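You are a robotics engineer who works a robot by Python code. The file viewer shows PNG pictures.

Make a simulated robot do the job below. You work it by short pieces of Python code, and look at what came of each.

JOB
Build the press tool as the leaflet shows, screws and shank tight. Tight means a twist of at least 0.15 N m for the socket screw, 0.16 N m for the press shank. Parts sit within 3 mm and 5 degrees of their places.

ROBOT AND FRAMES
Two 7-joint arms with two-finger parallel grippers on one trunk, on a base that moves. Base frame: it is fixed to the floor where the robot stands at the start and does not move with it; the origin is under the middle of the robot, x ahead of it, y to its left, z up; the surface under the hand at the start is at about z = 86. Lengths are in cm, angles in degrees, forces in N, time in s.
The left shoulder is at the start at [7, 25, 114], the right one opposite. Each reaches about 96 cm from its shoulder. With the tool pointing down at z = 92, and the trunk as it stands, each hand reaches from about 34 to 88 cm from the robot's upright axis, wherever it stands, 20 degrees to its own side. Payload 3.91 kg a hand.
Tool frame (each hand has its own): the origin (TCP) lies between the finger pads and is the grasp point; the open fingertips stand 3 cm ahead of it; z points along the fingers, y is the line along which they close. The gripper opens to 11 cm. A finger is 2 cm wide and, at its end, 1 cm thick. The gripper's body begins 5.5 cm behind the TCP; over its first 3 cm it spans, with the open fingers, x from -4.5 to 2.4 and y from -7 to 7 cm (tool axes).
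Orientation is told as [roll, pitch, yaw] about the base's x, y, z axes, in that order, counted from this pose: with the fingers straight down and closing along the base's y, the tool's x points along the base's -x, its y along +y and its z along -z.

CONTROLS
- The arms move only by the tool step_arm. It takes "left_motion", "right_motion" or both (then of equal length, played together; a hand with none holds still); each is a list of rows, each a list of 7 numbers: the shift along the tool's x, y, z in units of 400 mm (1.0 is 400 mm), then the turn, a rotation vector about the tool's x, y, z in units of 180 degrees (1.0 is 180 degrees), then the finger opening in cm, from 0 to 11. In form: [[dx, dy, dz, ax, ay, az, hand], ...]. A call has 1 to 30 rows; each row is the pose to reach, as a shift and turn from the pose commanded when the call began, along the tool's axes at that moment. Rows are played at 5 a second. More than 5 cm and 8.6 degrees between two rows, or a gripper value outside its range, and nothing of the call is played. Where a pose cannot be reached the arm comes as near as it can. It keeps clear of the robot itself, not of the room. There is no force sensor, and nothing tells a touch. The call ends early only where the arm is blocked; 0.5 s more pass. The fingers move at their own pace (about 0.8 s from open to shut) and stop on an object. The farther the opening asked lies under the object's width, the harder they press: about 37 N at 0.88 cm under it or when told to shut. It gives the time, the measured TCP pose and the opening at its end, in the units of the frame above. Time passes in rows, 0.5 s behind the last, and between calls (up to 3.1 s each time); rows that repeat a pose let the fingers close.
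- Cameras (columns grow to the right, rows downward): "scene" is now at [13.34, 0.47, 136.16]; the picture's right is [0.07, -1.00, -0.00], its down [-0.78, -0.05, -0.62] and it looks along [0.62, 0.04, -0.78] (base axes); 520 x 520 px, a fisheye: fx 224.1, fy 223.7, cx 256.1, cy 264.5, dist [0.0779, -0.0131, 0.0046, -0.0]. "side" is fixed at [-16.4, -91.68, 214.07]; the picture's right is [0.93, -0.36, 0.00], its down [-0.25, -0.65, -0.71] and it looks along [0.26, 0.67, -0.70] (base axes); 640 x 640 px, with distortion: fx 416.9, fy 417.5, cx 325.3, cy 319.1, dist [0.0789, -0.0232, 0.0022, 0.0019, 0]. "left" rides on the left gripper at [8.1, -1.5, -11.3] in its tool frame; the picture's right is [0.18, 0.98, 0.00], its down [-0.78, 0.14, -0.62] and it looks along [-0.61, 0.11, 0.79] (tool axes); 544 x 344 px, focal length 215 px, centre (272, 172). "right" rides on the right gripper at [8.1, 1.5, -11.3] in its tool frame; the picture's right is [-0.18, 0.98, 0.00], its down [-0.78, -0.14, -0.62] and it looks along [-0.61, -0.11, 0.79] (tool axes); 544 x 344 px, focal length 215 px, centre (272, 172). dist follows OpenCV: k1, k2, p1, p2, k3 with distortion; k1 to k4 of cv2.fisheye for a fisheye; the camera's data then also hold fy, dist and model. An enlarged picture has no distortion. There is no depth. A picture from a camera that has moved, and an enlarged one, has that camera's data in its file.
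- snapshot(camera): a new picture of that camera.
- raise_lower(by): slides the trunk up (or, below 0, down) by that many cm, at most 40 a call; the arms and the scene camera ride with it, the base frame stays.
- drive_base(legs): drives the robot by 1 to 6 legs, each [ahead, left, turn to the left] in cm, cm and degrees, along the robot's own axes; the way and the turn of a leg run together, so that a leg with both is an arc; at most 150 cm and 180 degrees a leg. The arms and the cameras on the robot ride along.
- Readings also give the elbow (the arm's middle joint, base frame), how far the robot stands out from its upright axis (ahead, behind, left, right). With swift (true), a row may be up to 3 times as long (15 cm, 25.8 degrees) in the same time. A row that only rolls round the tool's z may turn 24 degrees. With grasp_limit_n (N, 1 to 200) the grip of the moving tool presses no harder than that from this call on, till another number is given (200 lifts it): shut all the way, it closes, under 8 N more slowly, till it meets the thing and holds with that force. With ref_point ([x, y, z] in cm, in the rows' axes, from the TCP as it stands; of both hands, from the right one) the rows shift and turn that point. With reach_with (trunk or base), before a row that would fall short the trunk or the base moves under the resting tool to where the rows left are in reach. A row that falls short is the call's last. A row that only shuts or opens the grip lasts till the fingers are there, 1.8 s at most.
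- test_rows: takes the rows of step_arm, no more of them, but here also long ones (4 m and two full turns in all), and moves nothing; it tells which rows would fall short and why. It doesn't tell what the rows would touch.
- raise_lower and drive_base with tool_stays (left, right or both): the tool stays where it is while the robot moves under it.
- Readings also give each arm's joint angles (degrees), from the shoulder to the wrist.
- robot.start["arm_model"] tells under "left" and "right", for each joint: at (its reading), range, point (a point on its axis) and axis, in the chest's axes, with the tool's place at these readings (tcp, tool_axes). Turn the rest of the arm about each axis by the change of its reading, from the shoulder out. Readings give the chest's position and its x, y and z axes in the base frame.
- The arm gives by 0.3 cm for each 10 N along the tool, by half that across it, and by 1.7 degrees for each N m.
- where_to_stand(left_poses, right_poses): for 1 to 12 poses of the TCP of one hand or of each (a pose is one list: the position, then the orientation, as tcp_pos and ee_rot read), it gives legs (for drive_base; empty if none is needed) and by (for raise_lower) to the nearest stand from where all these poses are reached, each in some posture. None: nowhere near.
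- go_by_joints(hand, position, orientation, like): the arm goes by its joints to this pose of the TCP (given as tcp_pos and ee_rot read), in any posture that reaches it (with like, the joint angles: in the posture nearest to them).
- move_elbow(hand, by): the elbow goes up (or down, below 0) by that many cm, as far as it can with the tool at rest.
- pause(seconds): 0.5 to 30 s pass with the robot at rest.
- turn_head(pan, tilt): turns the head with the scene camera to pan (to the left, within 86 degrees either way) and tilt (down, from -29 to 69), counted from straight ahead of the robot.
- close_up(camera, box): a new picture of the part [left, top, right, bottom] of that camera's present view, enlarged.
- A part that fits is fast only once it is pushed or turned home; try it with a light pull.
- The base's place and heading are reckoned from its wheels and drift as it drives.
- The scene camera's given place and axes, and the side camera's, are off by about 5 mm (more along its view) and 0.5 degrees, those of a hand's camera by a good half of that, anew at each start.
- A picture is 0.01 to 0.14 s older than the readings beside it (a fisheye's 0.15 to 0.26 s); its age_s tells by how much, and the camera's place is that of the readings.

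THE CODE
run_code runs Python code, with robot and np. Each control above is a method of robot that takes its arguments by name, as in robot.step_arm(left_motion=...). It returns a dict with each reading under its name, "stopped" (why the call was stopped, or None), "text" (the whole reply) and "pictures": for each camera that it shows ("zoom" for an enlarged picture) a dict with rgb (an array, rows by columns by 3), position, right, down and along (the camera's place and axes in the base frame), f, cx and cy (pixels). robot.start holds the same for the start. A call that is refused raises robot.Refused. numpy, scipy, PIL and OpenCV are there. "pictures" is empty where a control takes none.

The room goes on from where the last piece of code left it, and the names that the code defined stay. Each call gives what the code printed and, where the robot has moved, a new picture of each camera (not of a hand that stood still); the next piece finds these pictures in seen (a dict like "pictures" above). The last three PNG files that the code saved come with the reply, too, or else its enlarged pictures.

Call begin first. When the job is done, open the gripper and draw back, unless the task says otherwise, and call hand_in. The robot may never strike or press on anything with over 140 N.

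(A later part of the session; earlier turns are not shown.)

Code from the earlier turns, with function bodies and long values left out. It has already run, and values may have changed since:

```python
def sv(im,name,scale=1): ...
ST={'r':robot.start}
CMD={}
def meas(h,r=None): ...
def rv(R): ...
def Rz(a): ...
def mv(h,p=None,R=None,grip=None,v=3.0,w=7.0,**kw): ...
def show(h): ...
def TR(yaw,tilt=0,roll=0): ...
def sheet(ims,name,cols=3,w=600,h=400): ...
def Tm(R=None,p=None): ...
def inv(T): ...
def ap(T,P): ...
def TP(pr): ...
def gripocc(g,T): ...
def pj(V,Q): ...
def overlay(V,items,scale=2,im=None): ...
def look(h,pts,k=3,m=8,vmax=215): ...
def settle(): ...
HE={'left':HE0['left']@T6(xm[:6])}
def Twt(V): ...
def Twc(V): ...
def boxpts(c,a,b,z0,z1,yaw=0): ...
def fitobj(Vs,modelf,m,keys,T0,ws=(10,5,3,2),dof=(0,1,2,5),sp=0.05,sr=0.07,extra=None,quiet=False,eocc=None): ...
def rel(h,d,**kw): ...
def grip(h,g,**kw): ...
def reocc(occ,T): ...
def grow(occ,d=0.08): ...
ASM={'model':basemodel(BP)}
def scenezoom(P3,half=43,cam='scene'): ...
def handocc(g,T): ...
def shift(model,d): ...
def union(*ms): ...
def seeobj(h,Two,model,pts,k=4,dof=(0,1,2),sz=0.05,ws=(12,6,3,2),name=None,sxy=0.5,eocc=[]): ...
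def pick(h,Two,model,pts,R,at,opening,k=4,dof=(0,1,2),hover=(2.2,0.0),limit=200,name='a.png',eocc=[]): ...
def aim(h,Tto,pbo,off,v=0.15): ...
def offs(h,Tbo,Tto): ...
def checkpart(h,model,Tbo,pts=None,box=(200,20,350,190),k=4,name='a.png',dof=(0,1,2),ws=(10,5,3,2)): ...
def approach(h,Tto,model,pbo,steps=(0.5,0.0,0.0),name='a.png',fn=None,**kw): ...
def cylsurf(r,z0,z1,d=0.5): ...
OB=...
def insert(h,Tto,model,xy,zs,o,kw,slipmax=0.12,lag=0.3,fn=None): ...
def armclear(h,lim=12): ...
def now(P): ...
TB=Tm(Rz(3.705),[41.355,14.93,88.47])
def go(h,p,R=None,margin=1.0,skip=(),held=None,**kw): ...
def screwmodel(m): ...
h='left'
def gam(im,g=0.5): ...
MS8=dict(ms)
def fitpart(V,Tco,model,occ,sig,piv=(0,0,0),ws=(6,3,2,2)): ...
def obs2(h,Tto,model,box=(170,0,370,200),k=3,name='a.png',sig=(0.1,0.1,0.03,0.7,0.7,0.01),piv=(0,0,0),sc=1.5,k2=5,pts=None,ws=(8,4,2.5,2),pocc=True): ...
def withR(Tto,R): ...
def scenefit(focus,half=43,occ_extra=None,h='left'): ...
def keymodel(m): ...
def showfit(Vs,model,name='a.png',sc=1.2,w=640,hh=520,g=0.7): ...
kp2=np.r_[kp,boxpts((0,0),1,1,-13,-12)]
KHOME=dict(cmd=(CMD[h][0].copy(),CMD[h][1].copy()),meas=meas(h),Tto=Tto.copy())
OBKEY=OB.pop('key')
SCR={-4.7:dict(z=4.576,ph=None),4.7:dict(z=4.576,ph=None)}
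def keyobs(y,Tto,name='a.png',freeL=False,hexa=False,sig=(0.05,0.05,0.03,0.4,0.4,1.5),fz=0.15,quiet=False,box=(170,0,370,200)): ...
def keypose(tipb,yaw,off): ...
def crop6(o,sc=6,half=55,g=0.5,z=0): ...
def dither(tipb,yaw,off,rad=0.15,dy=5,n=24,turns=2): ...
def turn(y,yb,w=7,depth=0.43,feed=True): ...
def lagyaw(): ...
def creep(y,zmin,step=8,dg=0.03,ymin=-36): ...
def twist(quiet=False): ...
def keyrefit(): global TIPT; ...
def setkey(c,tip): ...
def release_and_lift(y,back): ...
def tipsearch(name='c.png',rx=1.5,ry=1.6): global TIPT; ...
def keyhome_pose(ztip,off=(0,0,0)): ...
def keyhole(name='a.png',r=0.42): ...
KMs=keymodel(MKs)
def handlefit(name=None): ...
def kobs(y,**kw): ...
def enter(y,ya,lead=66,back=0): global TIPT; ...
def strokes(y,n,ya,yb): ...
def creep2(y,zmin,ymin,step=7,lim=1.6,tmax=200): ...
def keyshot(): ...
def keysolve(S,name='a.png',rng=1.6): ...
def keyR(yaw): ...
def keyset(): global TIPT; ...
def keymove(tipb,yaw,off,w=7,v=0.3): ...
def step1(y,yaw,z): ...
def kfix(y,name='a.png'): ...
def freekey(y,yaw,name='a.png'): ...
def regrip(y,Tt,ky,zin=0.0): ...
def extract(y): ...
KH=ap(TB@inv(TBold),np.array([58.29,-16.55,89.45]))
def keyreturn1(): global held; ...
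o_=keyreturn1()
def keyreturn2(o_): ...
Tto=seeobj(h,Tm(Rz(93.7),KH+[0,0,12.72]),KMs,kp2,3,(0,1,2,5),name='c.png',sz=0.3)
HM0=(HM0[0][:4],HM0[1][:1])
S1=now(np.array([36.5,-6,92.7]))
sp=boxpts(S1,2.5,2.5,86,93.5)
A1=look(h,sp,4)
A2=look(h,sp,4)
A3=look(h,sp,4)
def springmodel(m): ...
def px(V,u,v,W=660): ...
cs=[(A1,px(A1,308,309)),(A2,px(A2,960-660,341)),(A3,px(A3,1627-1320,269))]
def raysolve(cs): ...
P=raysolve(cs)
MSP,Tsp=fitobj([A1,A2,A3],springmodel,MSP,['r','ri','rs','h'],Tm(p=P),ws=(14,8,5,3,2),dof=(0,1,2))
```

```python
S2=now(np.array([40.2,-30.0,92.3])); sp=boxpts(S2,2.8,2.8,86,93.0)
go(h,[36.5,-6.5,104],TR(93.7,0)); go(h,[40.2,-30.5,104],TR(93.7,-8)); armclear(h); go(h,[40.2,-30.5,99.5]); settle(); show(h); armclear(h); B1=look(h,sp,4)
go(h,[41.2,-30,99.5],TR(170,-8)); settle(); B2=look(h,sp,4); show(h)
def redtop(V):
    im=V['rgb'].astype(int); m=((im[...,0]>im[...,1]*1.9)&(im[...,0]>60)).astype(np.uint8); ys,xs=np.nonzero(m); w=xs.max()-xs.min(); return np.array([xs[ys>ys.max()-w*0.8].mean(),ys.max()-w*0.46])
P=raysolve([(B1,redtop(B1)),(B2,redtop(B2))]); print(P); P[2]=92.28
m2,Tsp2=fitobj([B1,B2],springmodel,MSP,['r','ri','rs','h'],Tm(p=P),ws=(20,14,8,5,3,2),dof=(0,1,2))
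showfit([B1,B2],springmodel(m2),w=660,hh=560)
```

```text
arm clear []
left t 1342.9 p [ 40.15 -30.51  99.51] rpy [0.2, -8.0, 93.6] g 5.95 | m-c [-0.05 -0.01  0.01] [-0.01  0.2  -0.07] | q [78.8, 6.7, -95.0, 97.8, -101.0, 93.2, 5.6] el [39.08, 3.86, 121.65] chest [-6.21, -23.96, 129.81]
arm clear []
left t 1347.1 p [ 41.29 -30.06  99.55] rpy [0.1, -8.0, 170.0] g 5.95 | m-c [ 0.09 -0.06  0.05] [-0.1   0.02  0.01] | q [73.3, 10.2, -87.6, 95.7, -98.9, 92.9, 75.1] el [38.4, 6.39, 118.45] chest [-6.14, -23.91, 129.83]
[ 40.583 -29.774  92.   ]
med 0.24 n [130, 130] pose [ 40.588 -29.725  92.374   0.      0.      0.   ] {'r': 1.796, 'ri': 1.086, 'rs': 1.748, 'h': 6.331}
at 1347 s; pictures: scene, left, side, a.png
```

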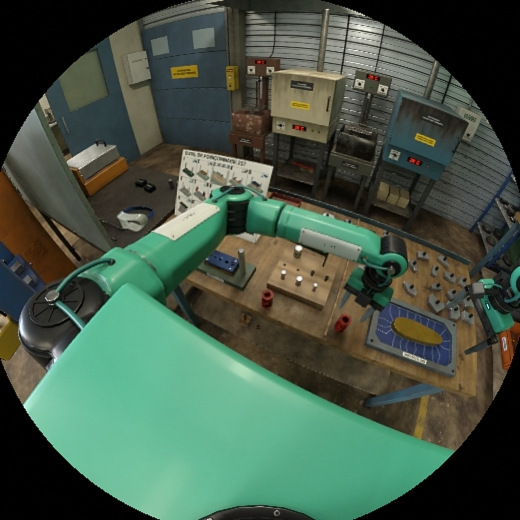

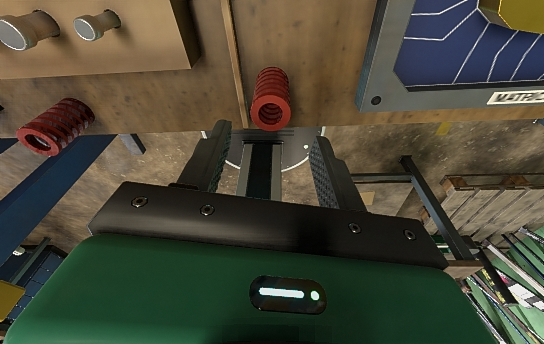

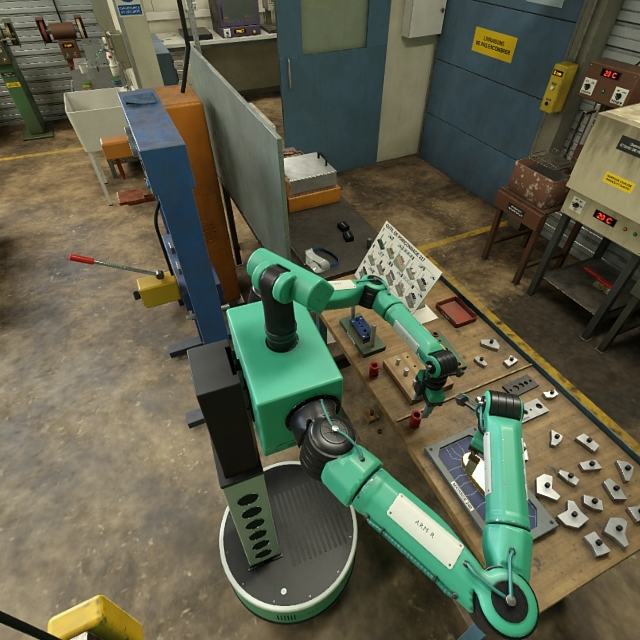

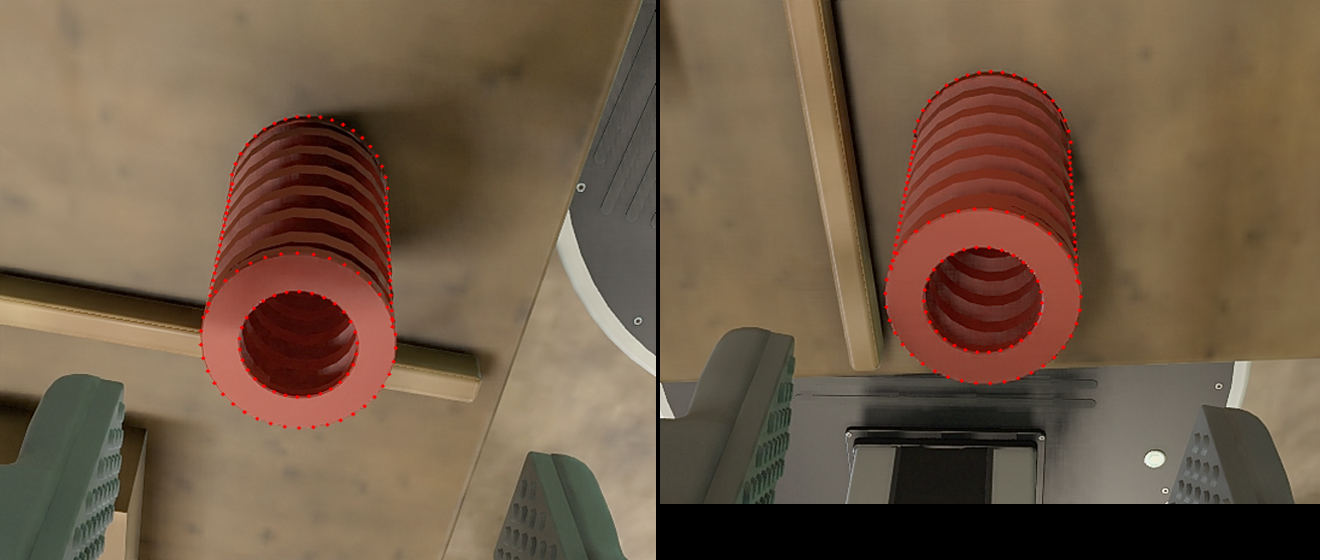

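```python
MSP.update(r=1.80,ri=1.087,rs=1.78,h=6.35); SPM=springmodel(MSP); sppts=boxpts((0,0),2.2,2.2,-6.5,0.2)
R=TR(93.7); Two=Tm(p=[*Tsp2[:2,3],92.33])
go(h,Two[:3,3]+[0,0,6.5],R,grip=6)
Tto,Tdes=pick(h,Two,SPM,sppts,R,(0,0,1.5),6.0,k=4,dof=(0,1,2),hover=(3.0,0.5,0.0)); armclear(h)
```

```text
see: med 0.24 n 130 shift [0.084 0.024 0.073]
 in tool [0.05  0.084 4.485]
see: med 0.30 n 128 shift [-0.059  0.033 -0.002]
 in tool [0.133 0.177 1.972]
see: med 0.30 n 130 shift [ 0.029 -0.029  0.038]
 in tool [-0.07  -0.052  1.587] turn [ 0.137 -0.058  0.092]
left t 1354.8 p [ 40.55 -29.77  94.05] rpy [0.2, 0.1, 93.8] g 5.95 | m-c [0.211 0.154 0.177] [-0.11  0.19  0.1 ] | q [73.7, 11.1, -97.0, 99.0, -107.6, 82.6, 3.6] el [38.08, 6.99, 118.36] chest [-6.15, -23.9, 129.83]
arm clear [(10.8, 'upper', 'pillarR'), (11.9, 'fore', 'pillarR')]
at 1355 s; pictures: scene, left, side, a.png
```

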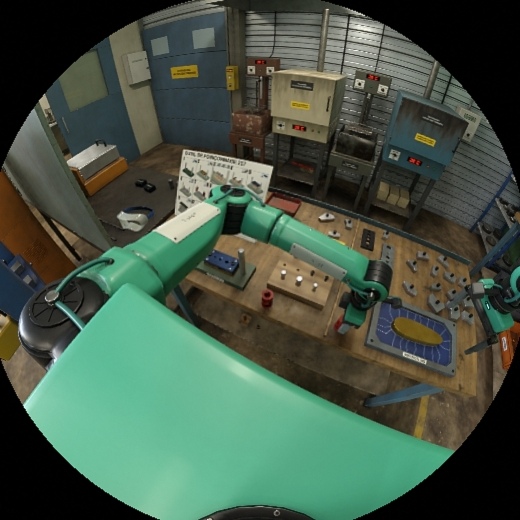

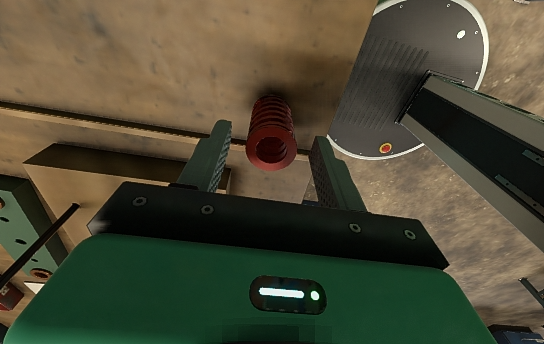

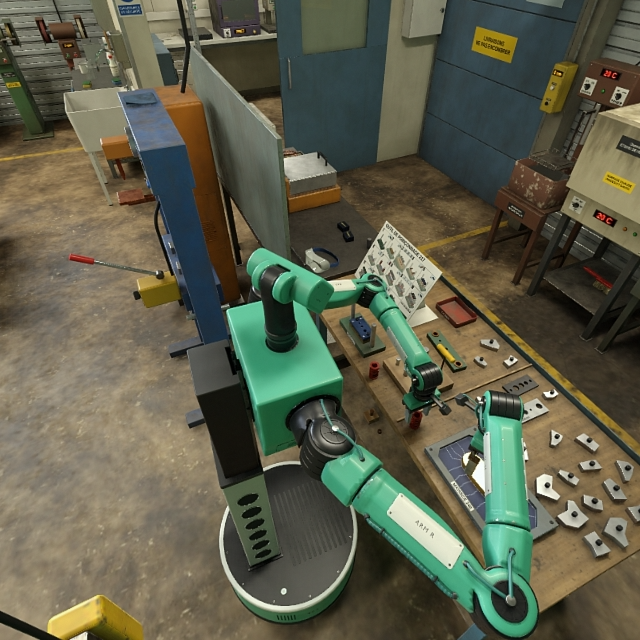

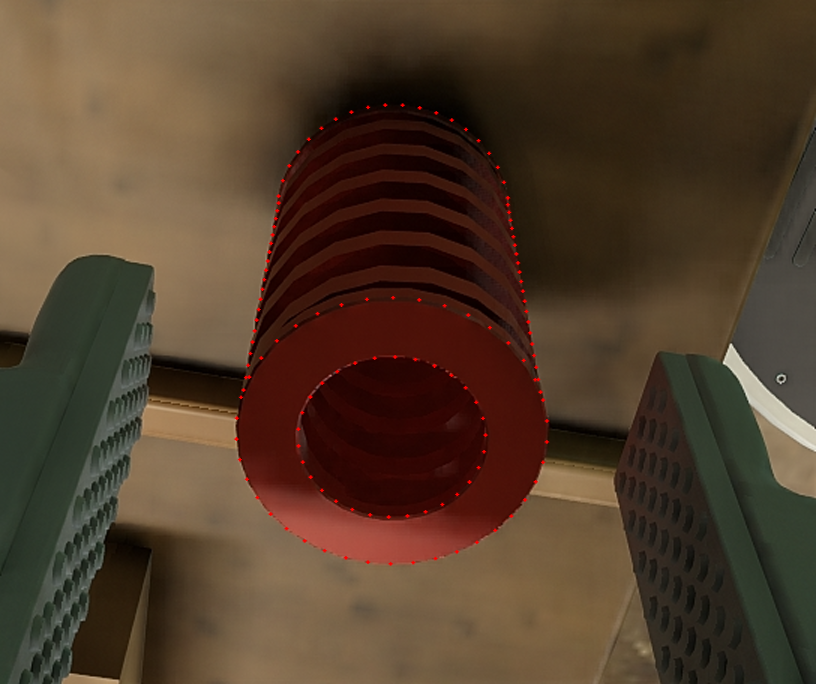

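```python
def liftspring(Tto,nm):
    mv(h,grip=4.2); print(grip(h,0)); OB.pop(nm,None); Tto=Tto.copy(); Tto[1,3]=0
    rel(h,[0,0,1.0],v=0.4); rel(h,[0,0,3],v=1); settle()
    V=look(h,ap(TP(meas(h))@Tto,sppts),4)
    Tcp,e,n,x=fitpart(V,inv(HE[h])@Tto,SPM,[],(0.1,0.1,0.1,1,1,0.01),(0,0,-0.7),ws=(8,5,3,2)); print(e,n,x)
    Tto=HE[h]@Tcp; sv(overlay(dict(V,rgb=gam(V['rgb'],0.7)),[(Tcp,SPM[0],SPM[1]+gripocc(V['g'],Tto))],1.5),'c.png'); print('lean',rv(CMD[h][1]@Tto[:3,:3]))
    return Tto@Tm(p=[0,0,-6.35])
SPB=shift(SPM,[0,0,6.35])
def tospring(Tto,yp,R):
    Tto=withR(Tto,R); held=ap(Tto,cylsurf(1.8,0,6.35))
    T=TB@Tm(p=[0,yp,12.35+1.5])@inv(Tto); p,R=T[:3,3],T[:3,:3]; c=CMD[h][0]
    go(h,[c[0],c[1],p[2]+1.5],held=held); go(h,p+[0,0,1.5],R,held=held); go(h,p,R,held=held,v=1); settle(); show(h); armclear(h)
    return Tto
Tto=liftspring(Tto,'spring2'); Tto=tospring(Tto,8.4,R)
pkw=dict(piv=(0,0,5.6),box=(170,0,370,200),sig=(0.05,0.05,0.05,0.5,0.5,0.01))
Tbo,Tto=obs2(h,Tto,SPB,**pkw)
def sview(Tbo,model,Tto,focus,name='b.png',half=300,sc=4,fz=8):
    W=scenefit([0,focus[1]/2,fz],occ_extra=grow(reocc(model[1],inv(Tbo)),0.15))
    im=overlay(dict(W,rgb=gam(W['rgb'],0.6)),[(W['Tsb'],ASM['model'][0],W['ob']),(W['Tsb']@Tbo,model[0],model[1]+reocc(ASM['model'][1],Tbo)+handocc(ST['r'][h+'_grip_width'],Tto))],sc)
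    c=pj(W,ap(W['Tsb'],np.array([focus],float)))[0]*sc; sv(im[max(0,int(c[1])-half):int(c[1])+half,max(0,int(c[0])-half):int(c[0])+half],name); return W
W=sview(Tbo,SPB,Tto,[0,8.4,13.5],half=400)
```

```text
3.49
0.2992505525139275 108 [-0.     0.004 -0.013 -0.044 -0.187  0.   ]
lean [ 0.022 -0.32  -0.093]
left t 1368.8 p [ 40.91  23.27 110.34] rpy [0.4, 0.0, 93.8] g 3.49 | m-c [ 0.117 -0.032  0.07 ] [-0.    0.08  0.1 ] | q [78.0, 81.5, -77.2, 112.7, -91.2, 91.7, -55.3] el [8.08, 40.22, 128.72] chest [-6.24, -23.78, 129.88]
arm clear []
part 0.21/110 base 0.24/251 slip [ 0.002  0.011 -0.022 -0.029  0.042 -0.   ] | in base [ 0.219  8.38  13.921 -0.025  0.053  0.098] | vis-cmd [ 0.224 -0.014  0.092] m-c [ 0.117 -0.032  0.07 ]
scene base 0.30/528
at 1369 s; pictures: scene, left, side, c.png, a.png, b.png
```

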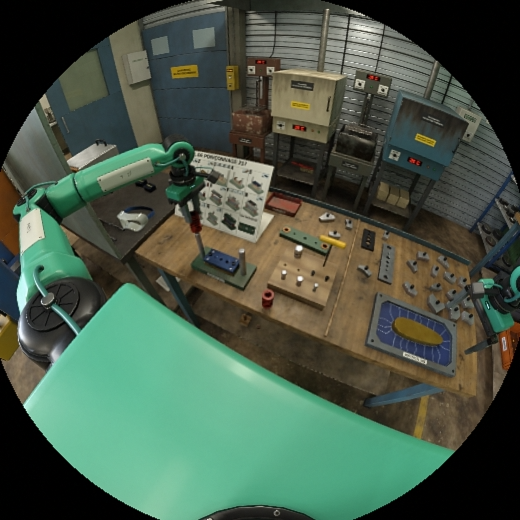

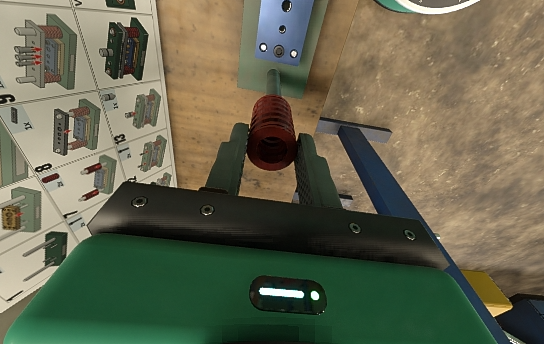

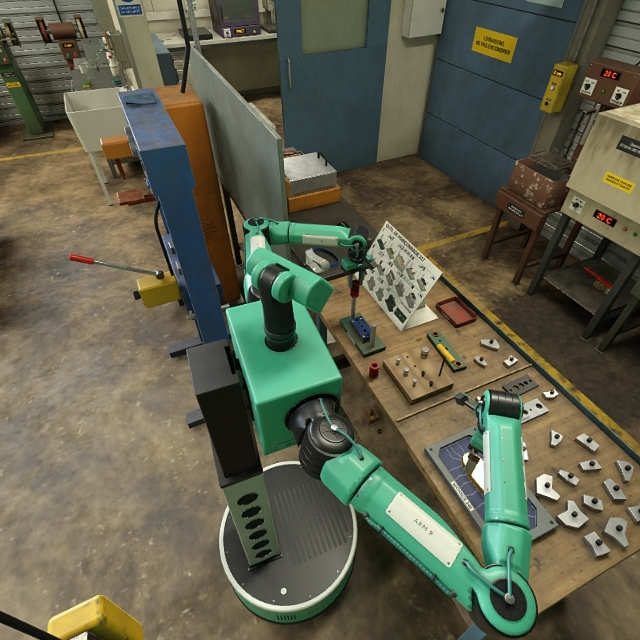

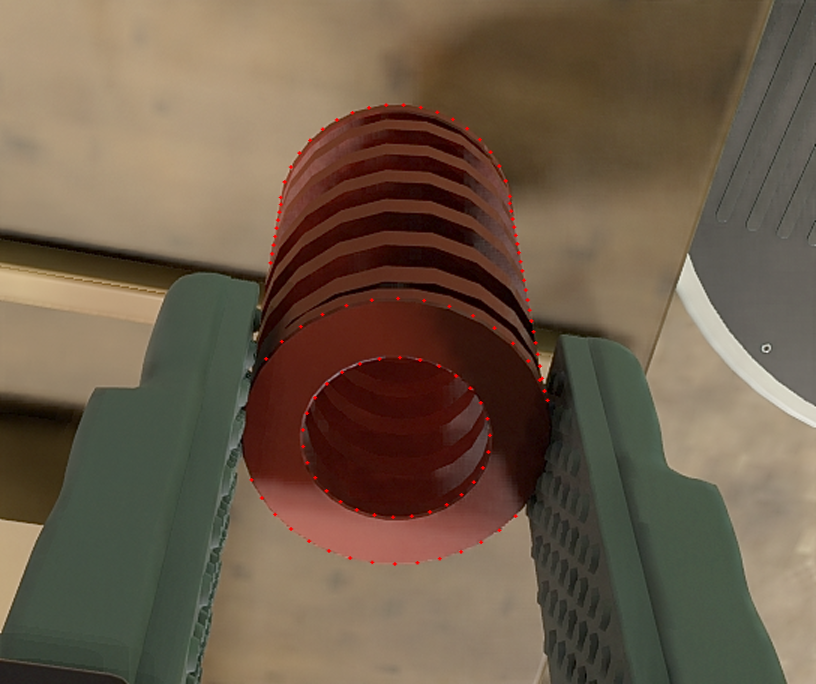

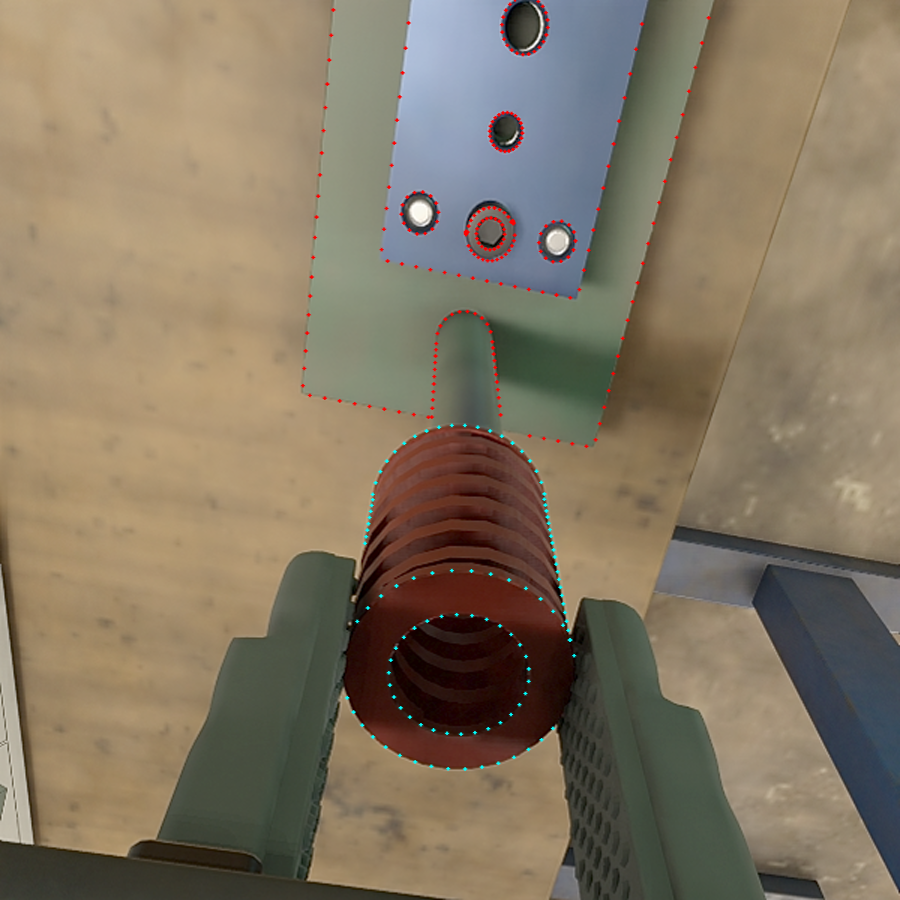

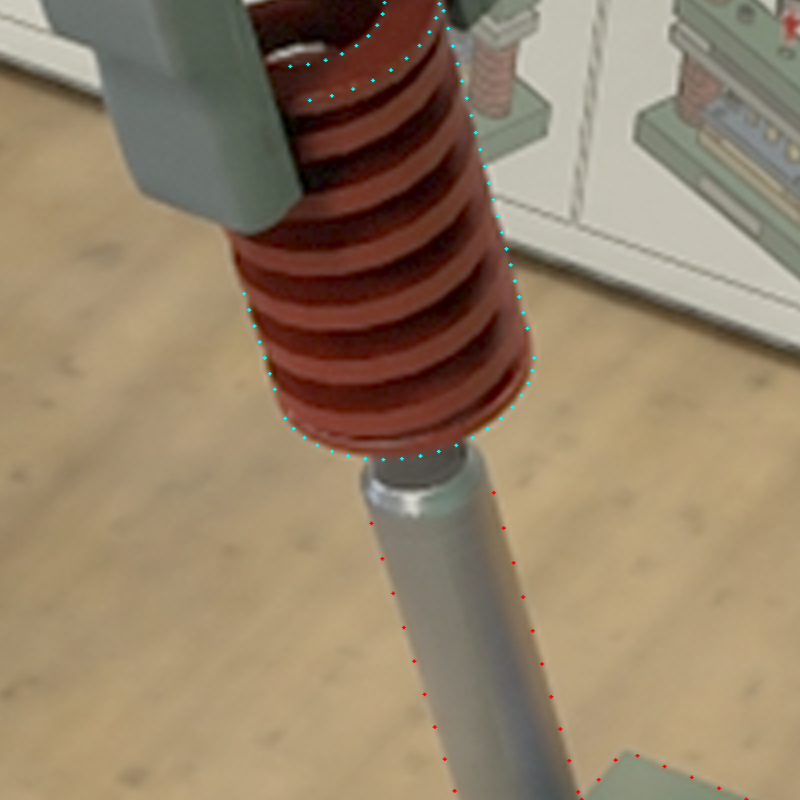

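```python
Tbo,Tto,o=approach(h,Tto,SPB,[0,8.4,12.7],steps=(0.0,),fn=obs2,**pkw)
Tbo,Tto,ok=insert(h,Tto,SPB,(0,8.4),[12.0,11.3,10,8,6,4,2.9,1.6,0.6,0.12],o,pkw,fn=obs2,slipmax=0.15,lag=0.3); print(ok); show(h)
W=sview(Tbo,SPB,Tto,[0,8.4,5],half=450,fz=5)
```

```text
part 0.20/110 base 0.24/249 slip [-0.     0.004 -0.007 -0.021  0.01   0.   ] | in base [ 0.217  8.381 13.916 -0.044  0.062  0.099] | vis-cmd [ 0.224 -0.015  0.094] m-c [ 0.117 -0.032  0.07 ]
part 0.22/110 base 0.23/246 slip [-0.002  0.004 -0.005 -0.021 -0.024  0.   ] | in base [ 0.024  8.347 12.723 -0.074 -0.056  0.085] | vis-cmd [ 0.237 -0.069  0.122] m-c [ 0.115 -0.117  0.076]
part 0.21/110 base 0.27/243 slip [ 0.003 -0.001  0.001  0.019  0.043  0.   ] | in base [-0.026  8.483 12.02  -0.015  0.114  0.051] | vis-cmd [0.216 0.026 0.132] m-c [ 0.193 -0.031  0.099]
part 0.22/110 base 0.25/239 slip [-0.001  0.005 -0.004 -0.055 -0.007  0.   ] | in base [ 0.099  8.5   11.253 -0.076  0.086  0.043] | vis-cmd [0.336 0.053 0.079] m-c [ 0.352  0.06  -0.02 ]
part 0.20/110 base 0.27/236 slip [-0.001  0.001 -0.003 -0.002 -0.001  0.   ] | in base [ 0.101  8.415  9.999 -0.041  0.074  0.06 ] | vis-cmd [ 0.342 -0.039  0.103] m-c [ 0.212 -0.091  0.084]
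part 0.22/110 base 0.25/228 slip [-0.002 -0.004  0.004  0.027 -0.028 -0.   ] | in base [ 0.039  8.566  8.024 -0.061  0.03   0.083] | vis-cmd [0.267 0.116 0.122] m-c [0.391 0.04  0.032]
part 0.32/110 base 0.25/223 slip [ 0.004  0.004  0.001 -0.123  0.135  0.   ] | in base [ 0.071  8.323  5.894 -0.154  0.199  0.046] | vis-cmd [ 0.328 -0.121  0.005] m-c [ 0.192 -0.141  0.006]
part 0.29/89 base 0.30/221 slip [-0.004 -0.007  0.002  0.059 -0.035  0.   ] | in base [ 0.137  8.472  3.979 -0.122  0.204  0.094] | vis-cmd [0.383 0.029 0.036] m-c [ 0.273  0.02  -0.026]
part 0.36/90 base 0.23/209 slip [ 0.    -0.005  0.002  0.009 -0.015 -0.   ] | in base [ 0.076  8.408  2.845 -0.136  0.161  0.07 ] | vis-cmd [ 0.319 -0.034 -0.01 ] m-c [ 0.102 -0.261 -0.085]
part 0.27/88 base 0.25/211 slip [-0.001 -0.003  0.006  0.072 -0.016  0.   ] | in base [ 0.072  8.427  1.651 -0.008  0.071  0.051] | vis-cmd [ 0.306 -0.031  0.063] m-c [0.334 0.015 0.058]
part 0.38/81 base 0.26/210 slip [-0.002  0.002  0.002 -0.131 -0.048  0.   ] | in base [ 0.075  8.422  0.578 -0.142 -0.012  0.057] | vis-cmd [ 0.301 -0.022  0.016] m-c [ 0.214  0.009 -0.063]
part 0.43/75 base 0.29/208 slip [-0.004  0.029 -0.027 -0.273  0.071  0.   ] | in base [ 0.07   8.513  0.127 -0.453  0.116  0.036] | vis-cmd [0.312 0.063 0.062] m-c [ 0.348 -0.072 -0.004]
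True
left t 1395.8 p [40.91 23.29 96.53] rpy [0.3, 0.0, 93.7] g 3.49 | m-c [ 0.348 -0.072 -0.004] [ 0.   -0.02  0.  ] | q [64.9, 78.7, -83.3, 108.8, -100.5, 74.9, -55.2] el [9.11, 40.11, 125.73] chest [-6.23, -23.78, 129.88]
scene base 0.29/489
at 1396 s; pictures: scene, left, side, a.png, b.png
```

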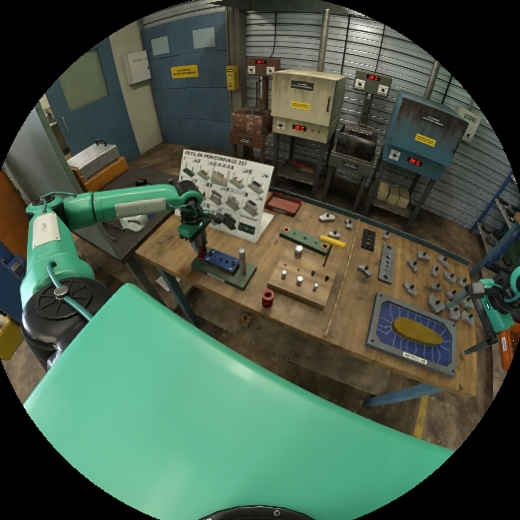

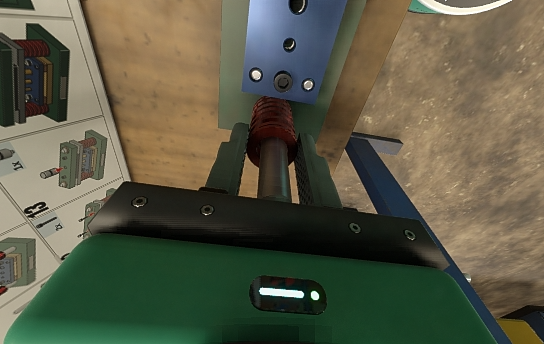

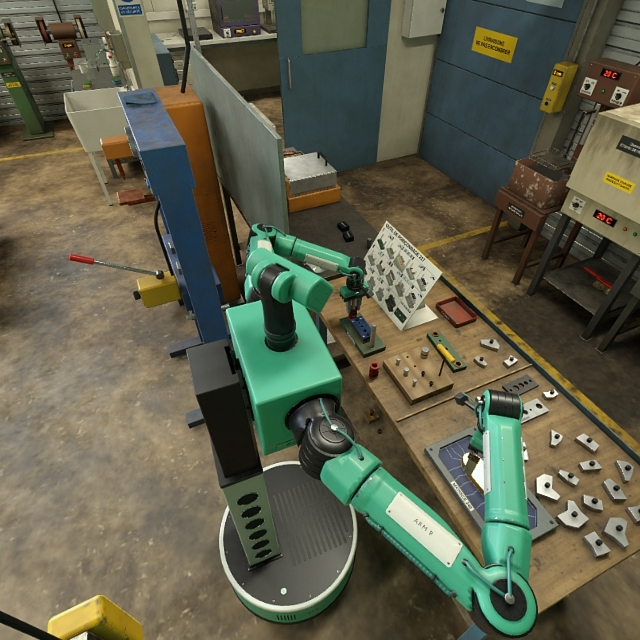

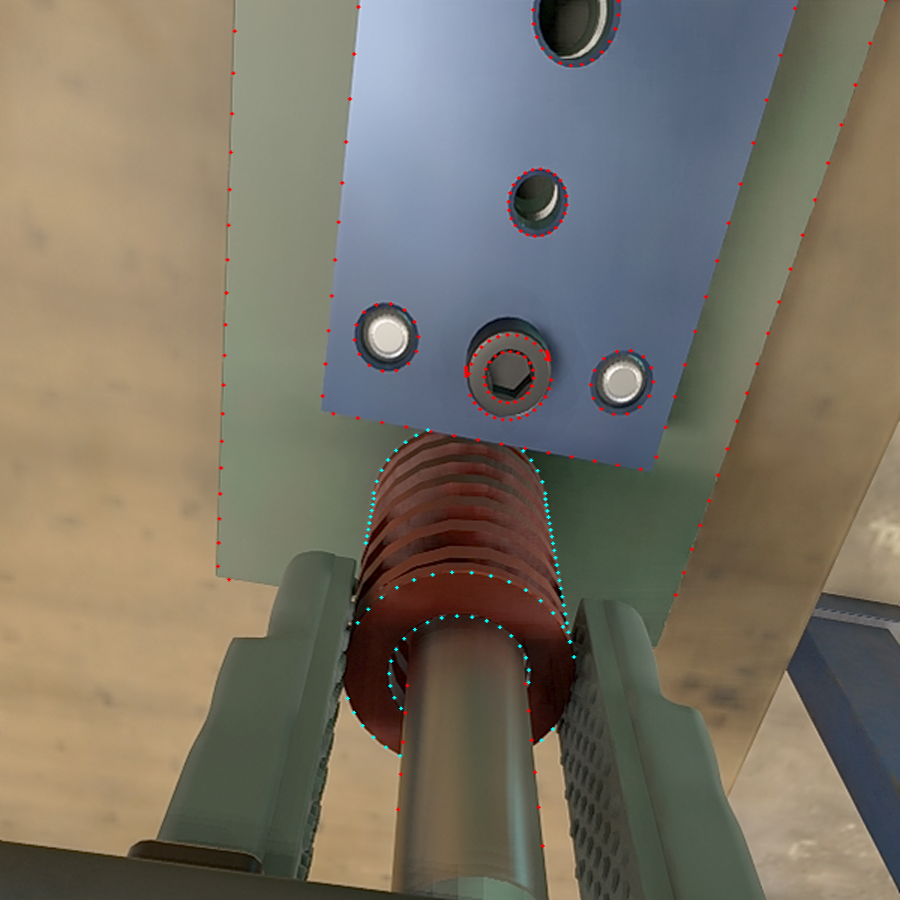

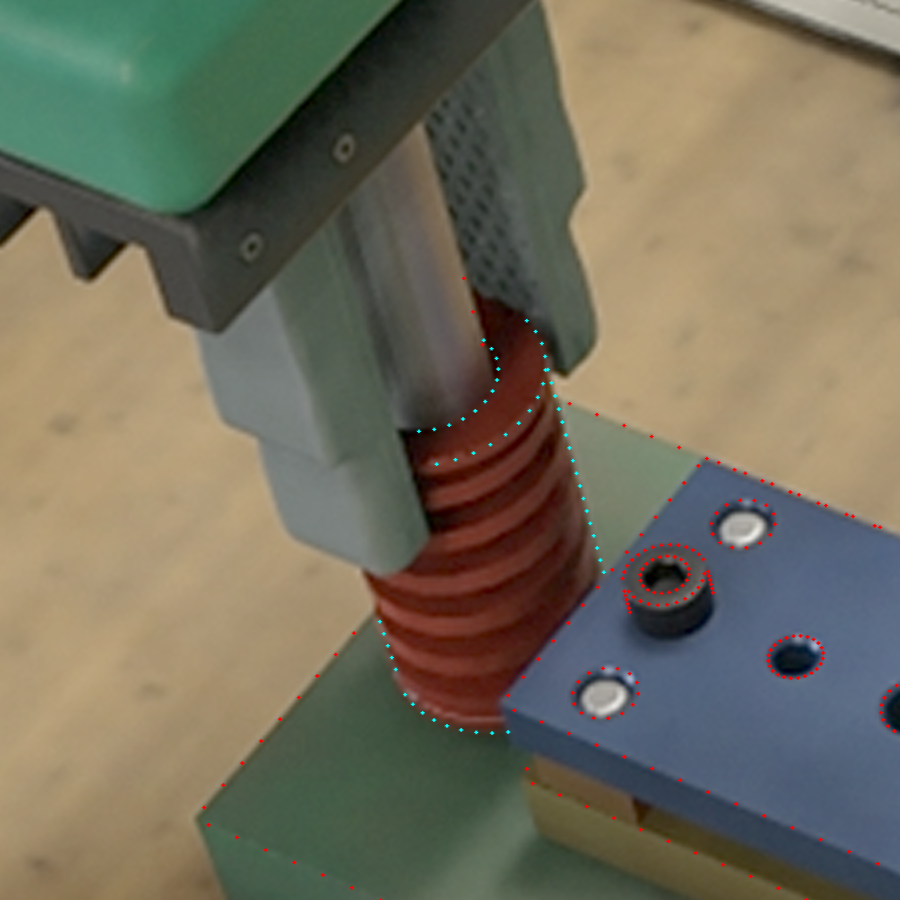

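```python
o=offs(h,Tbo,Tto); aim(h,Tto,[0,8.4,-0.05],o); Tbo,Tto=obs2(h,Tto,SPB,name=None,**pkw)
print(grip(h,5.5)); rel(h,[0,0,3],v=0.8); rel(h,[0,0,6],v=1.5); settle()
TsL=checkpart(h,SPM,Tm(p=[0,8.4,6.35]),box=(200,20,350,190),name='b.png')
Two=Tm(p=[*Tsp[:2,3],92.33]); R=TR(93.7)
c=CMD[h][0]; go(h,[c[0],c[1],108]); go(h,[Two[0,3],Two[1,3],108],R,grip=6); go(h,Two[:3,3]+[0,0,6.5],R)
Tto,Tdes=pick(h,Two,SPM,sppts,R,(0,0,1.5),6.0,k=4,dof=(0,1,2),hover=(3.0,0.5,0.0)); armclear(h)
```

```text
part 0.43/78 base 0.21/208 slip [-0.002  0.009 -0.018 -0.068 -0.009  0.   ] | in base [-0.031  8.448 -0.001 -0.427  0.053  0.136] | vis-cmd [0.272 0.093 0.129] m-c [0.17  0.006 0.244]
5.51
base 0.23/198 part 0.36/110 in base [-0.011  8.428  6.443  0.     0.     0.   ]
see: med 0.26 n 130 shift [ 0.015 -0.011  0.022]
 in tool [0.031 0.326 4.564]
see: med 0.26 n 129 shift [ 0.054 -0.074  0.035]
 in tool [-0.097 -0.162  2.026]
see: med 0.34 n 127 shift [-0.003  0.136 -0.016]
 in tool [ 0.113 -0.021  1.391] turn [-0.099  0.015 -0.02 ]
left t 1411.7 p [36.8  -5.39 93.84] rpy [-0.1, 0.0, 93.6] g 6.03 | m-c [0.152 0.097 0.1  ] [ 0.01 -0.1  -0.1 ] | q [63.9, 48.1, -88.7, 122.7, -114.7, 84.3, -10.7] el [25.36, 29.85, 117.7] chest [-6.28, -23.93, 129.79]
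arm clear [(9.7, 'fore', 'pillarR')]
at 1412 s; pictures: scene, left, side, b.png, a.png
```

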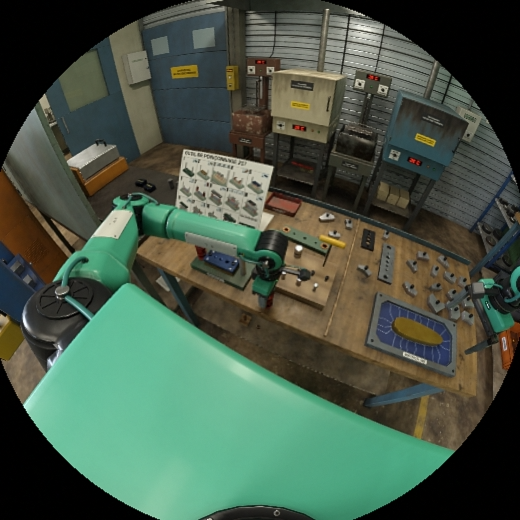

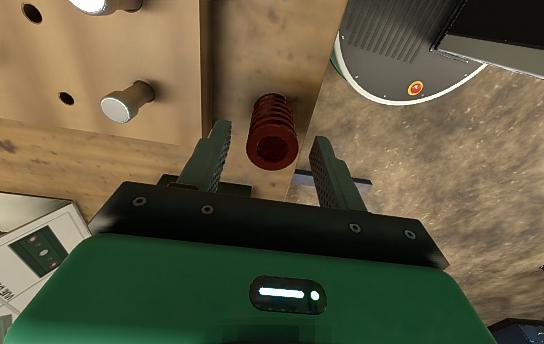

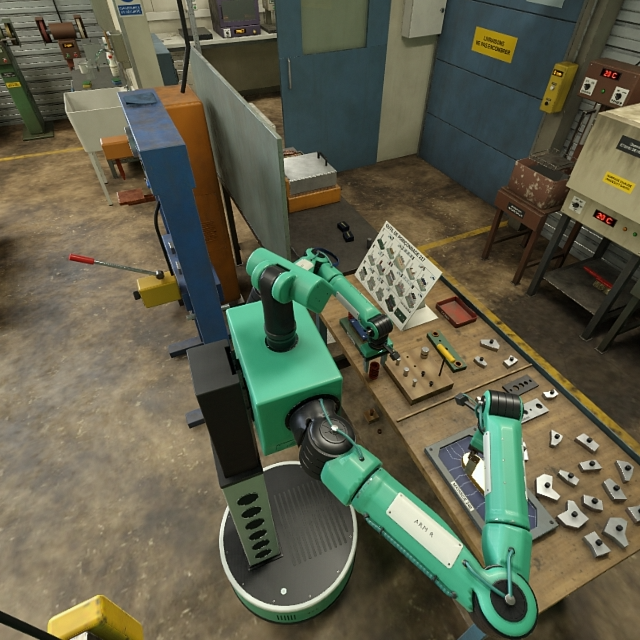

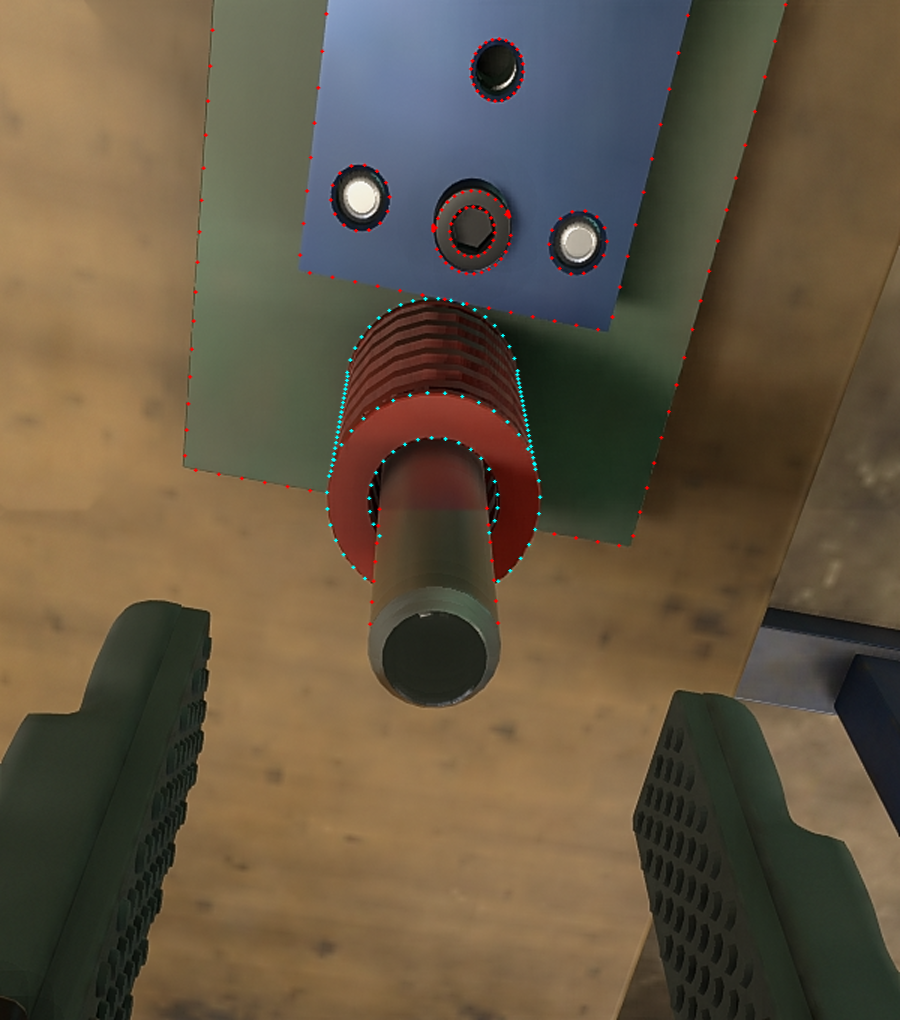

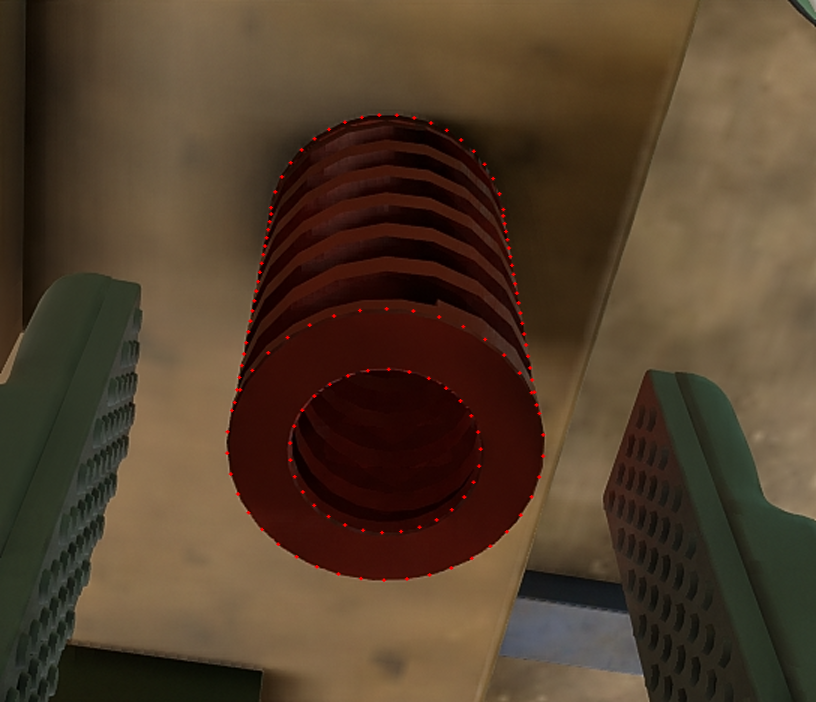

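```python
ASM['model']=union(ASM['m6'],shift(SPM,[-0.01,8.42,6.38]))
Tto=liftspring(Tto,'spring1'); c=CMD[h][0]; held=ap(Tto,cylsurf(1.8,0,6.35))
go(h,[c[0],c[1],112],held=held); go(h,[40,0,112],TR(190),held=held)
R=TR(273.7); Tto=tospring(Tto,-8.4,R)
Tbo,Tto,o=approach(h,Tto,SPB,[0,-8.4,12.7],steps=(0.4,0.0,),fn=obs2,**pkw)
W=sview(Tbo,SPB,Tto,[0,-8.4,13],half=400)
```

```text
3.51
0.3519363026009417 109 [-0.002  0.015 -0.039 -0.008 -0.351 -0.   ]
lean [-0.029 -0.253  0.02 ]
left t 1428.2 p [ 42.07   6.62 110.16] rpy [-0.1, 0.0, -86.5] g 3.51 | m-c [0.202 0.106 0.06 ] [ 0.02  0.35 -0.2 ] | q [75.3, 63.1, -73.3, 120.5, -94.1, 96.2, 149.7] el [19.4, 35.94, 125.51] chest [-6.34, -23.81, 129.84]
arm clear [(11.3, 'upper', 'partition')]
part 0.20/110 base 0.21/242 slip [-0.003 -0.003 -0.004  0.07  -0.148  0.   ] | in base [ 0.324 -8.226 13.894  0.117  0.163 -0.098] | vis-cmd [0.343 0.186 0.048] m-c [0.202 0.106 0.06 ]
part 0.28/110 base 0.21/237 slip [ 0.001 -0.003 -0.005  0.023  0.001 -0.   ] | in base [ 0.047 -8.437 13.097  0.139  0.149 -0.054] | vis-cmd [0.389 0.152 0.05 ] m-c [0.294 0.06  0.084]
part 0.27/110 base 0.19/235 slip [ 0.003  0.001  0.001 -0.01   0.018 -0.   ] | in base [ 0.059 -8.426 12.661  0.092  0.146 -0.088] | vis-cmd [0.429 0.146 0.009] m-c [0.287 0.128 0.031]
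scene base 0.31/604
at 1431 s; pictures: scene, left, side, c.png, a.png, b.png
```

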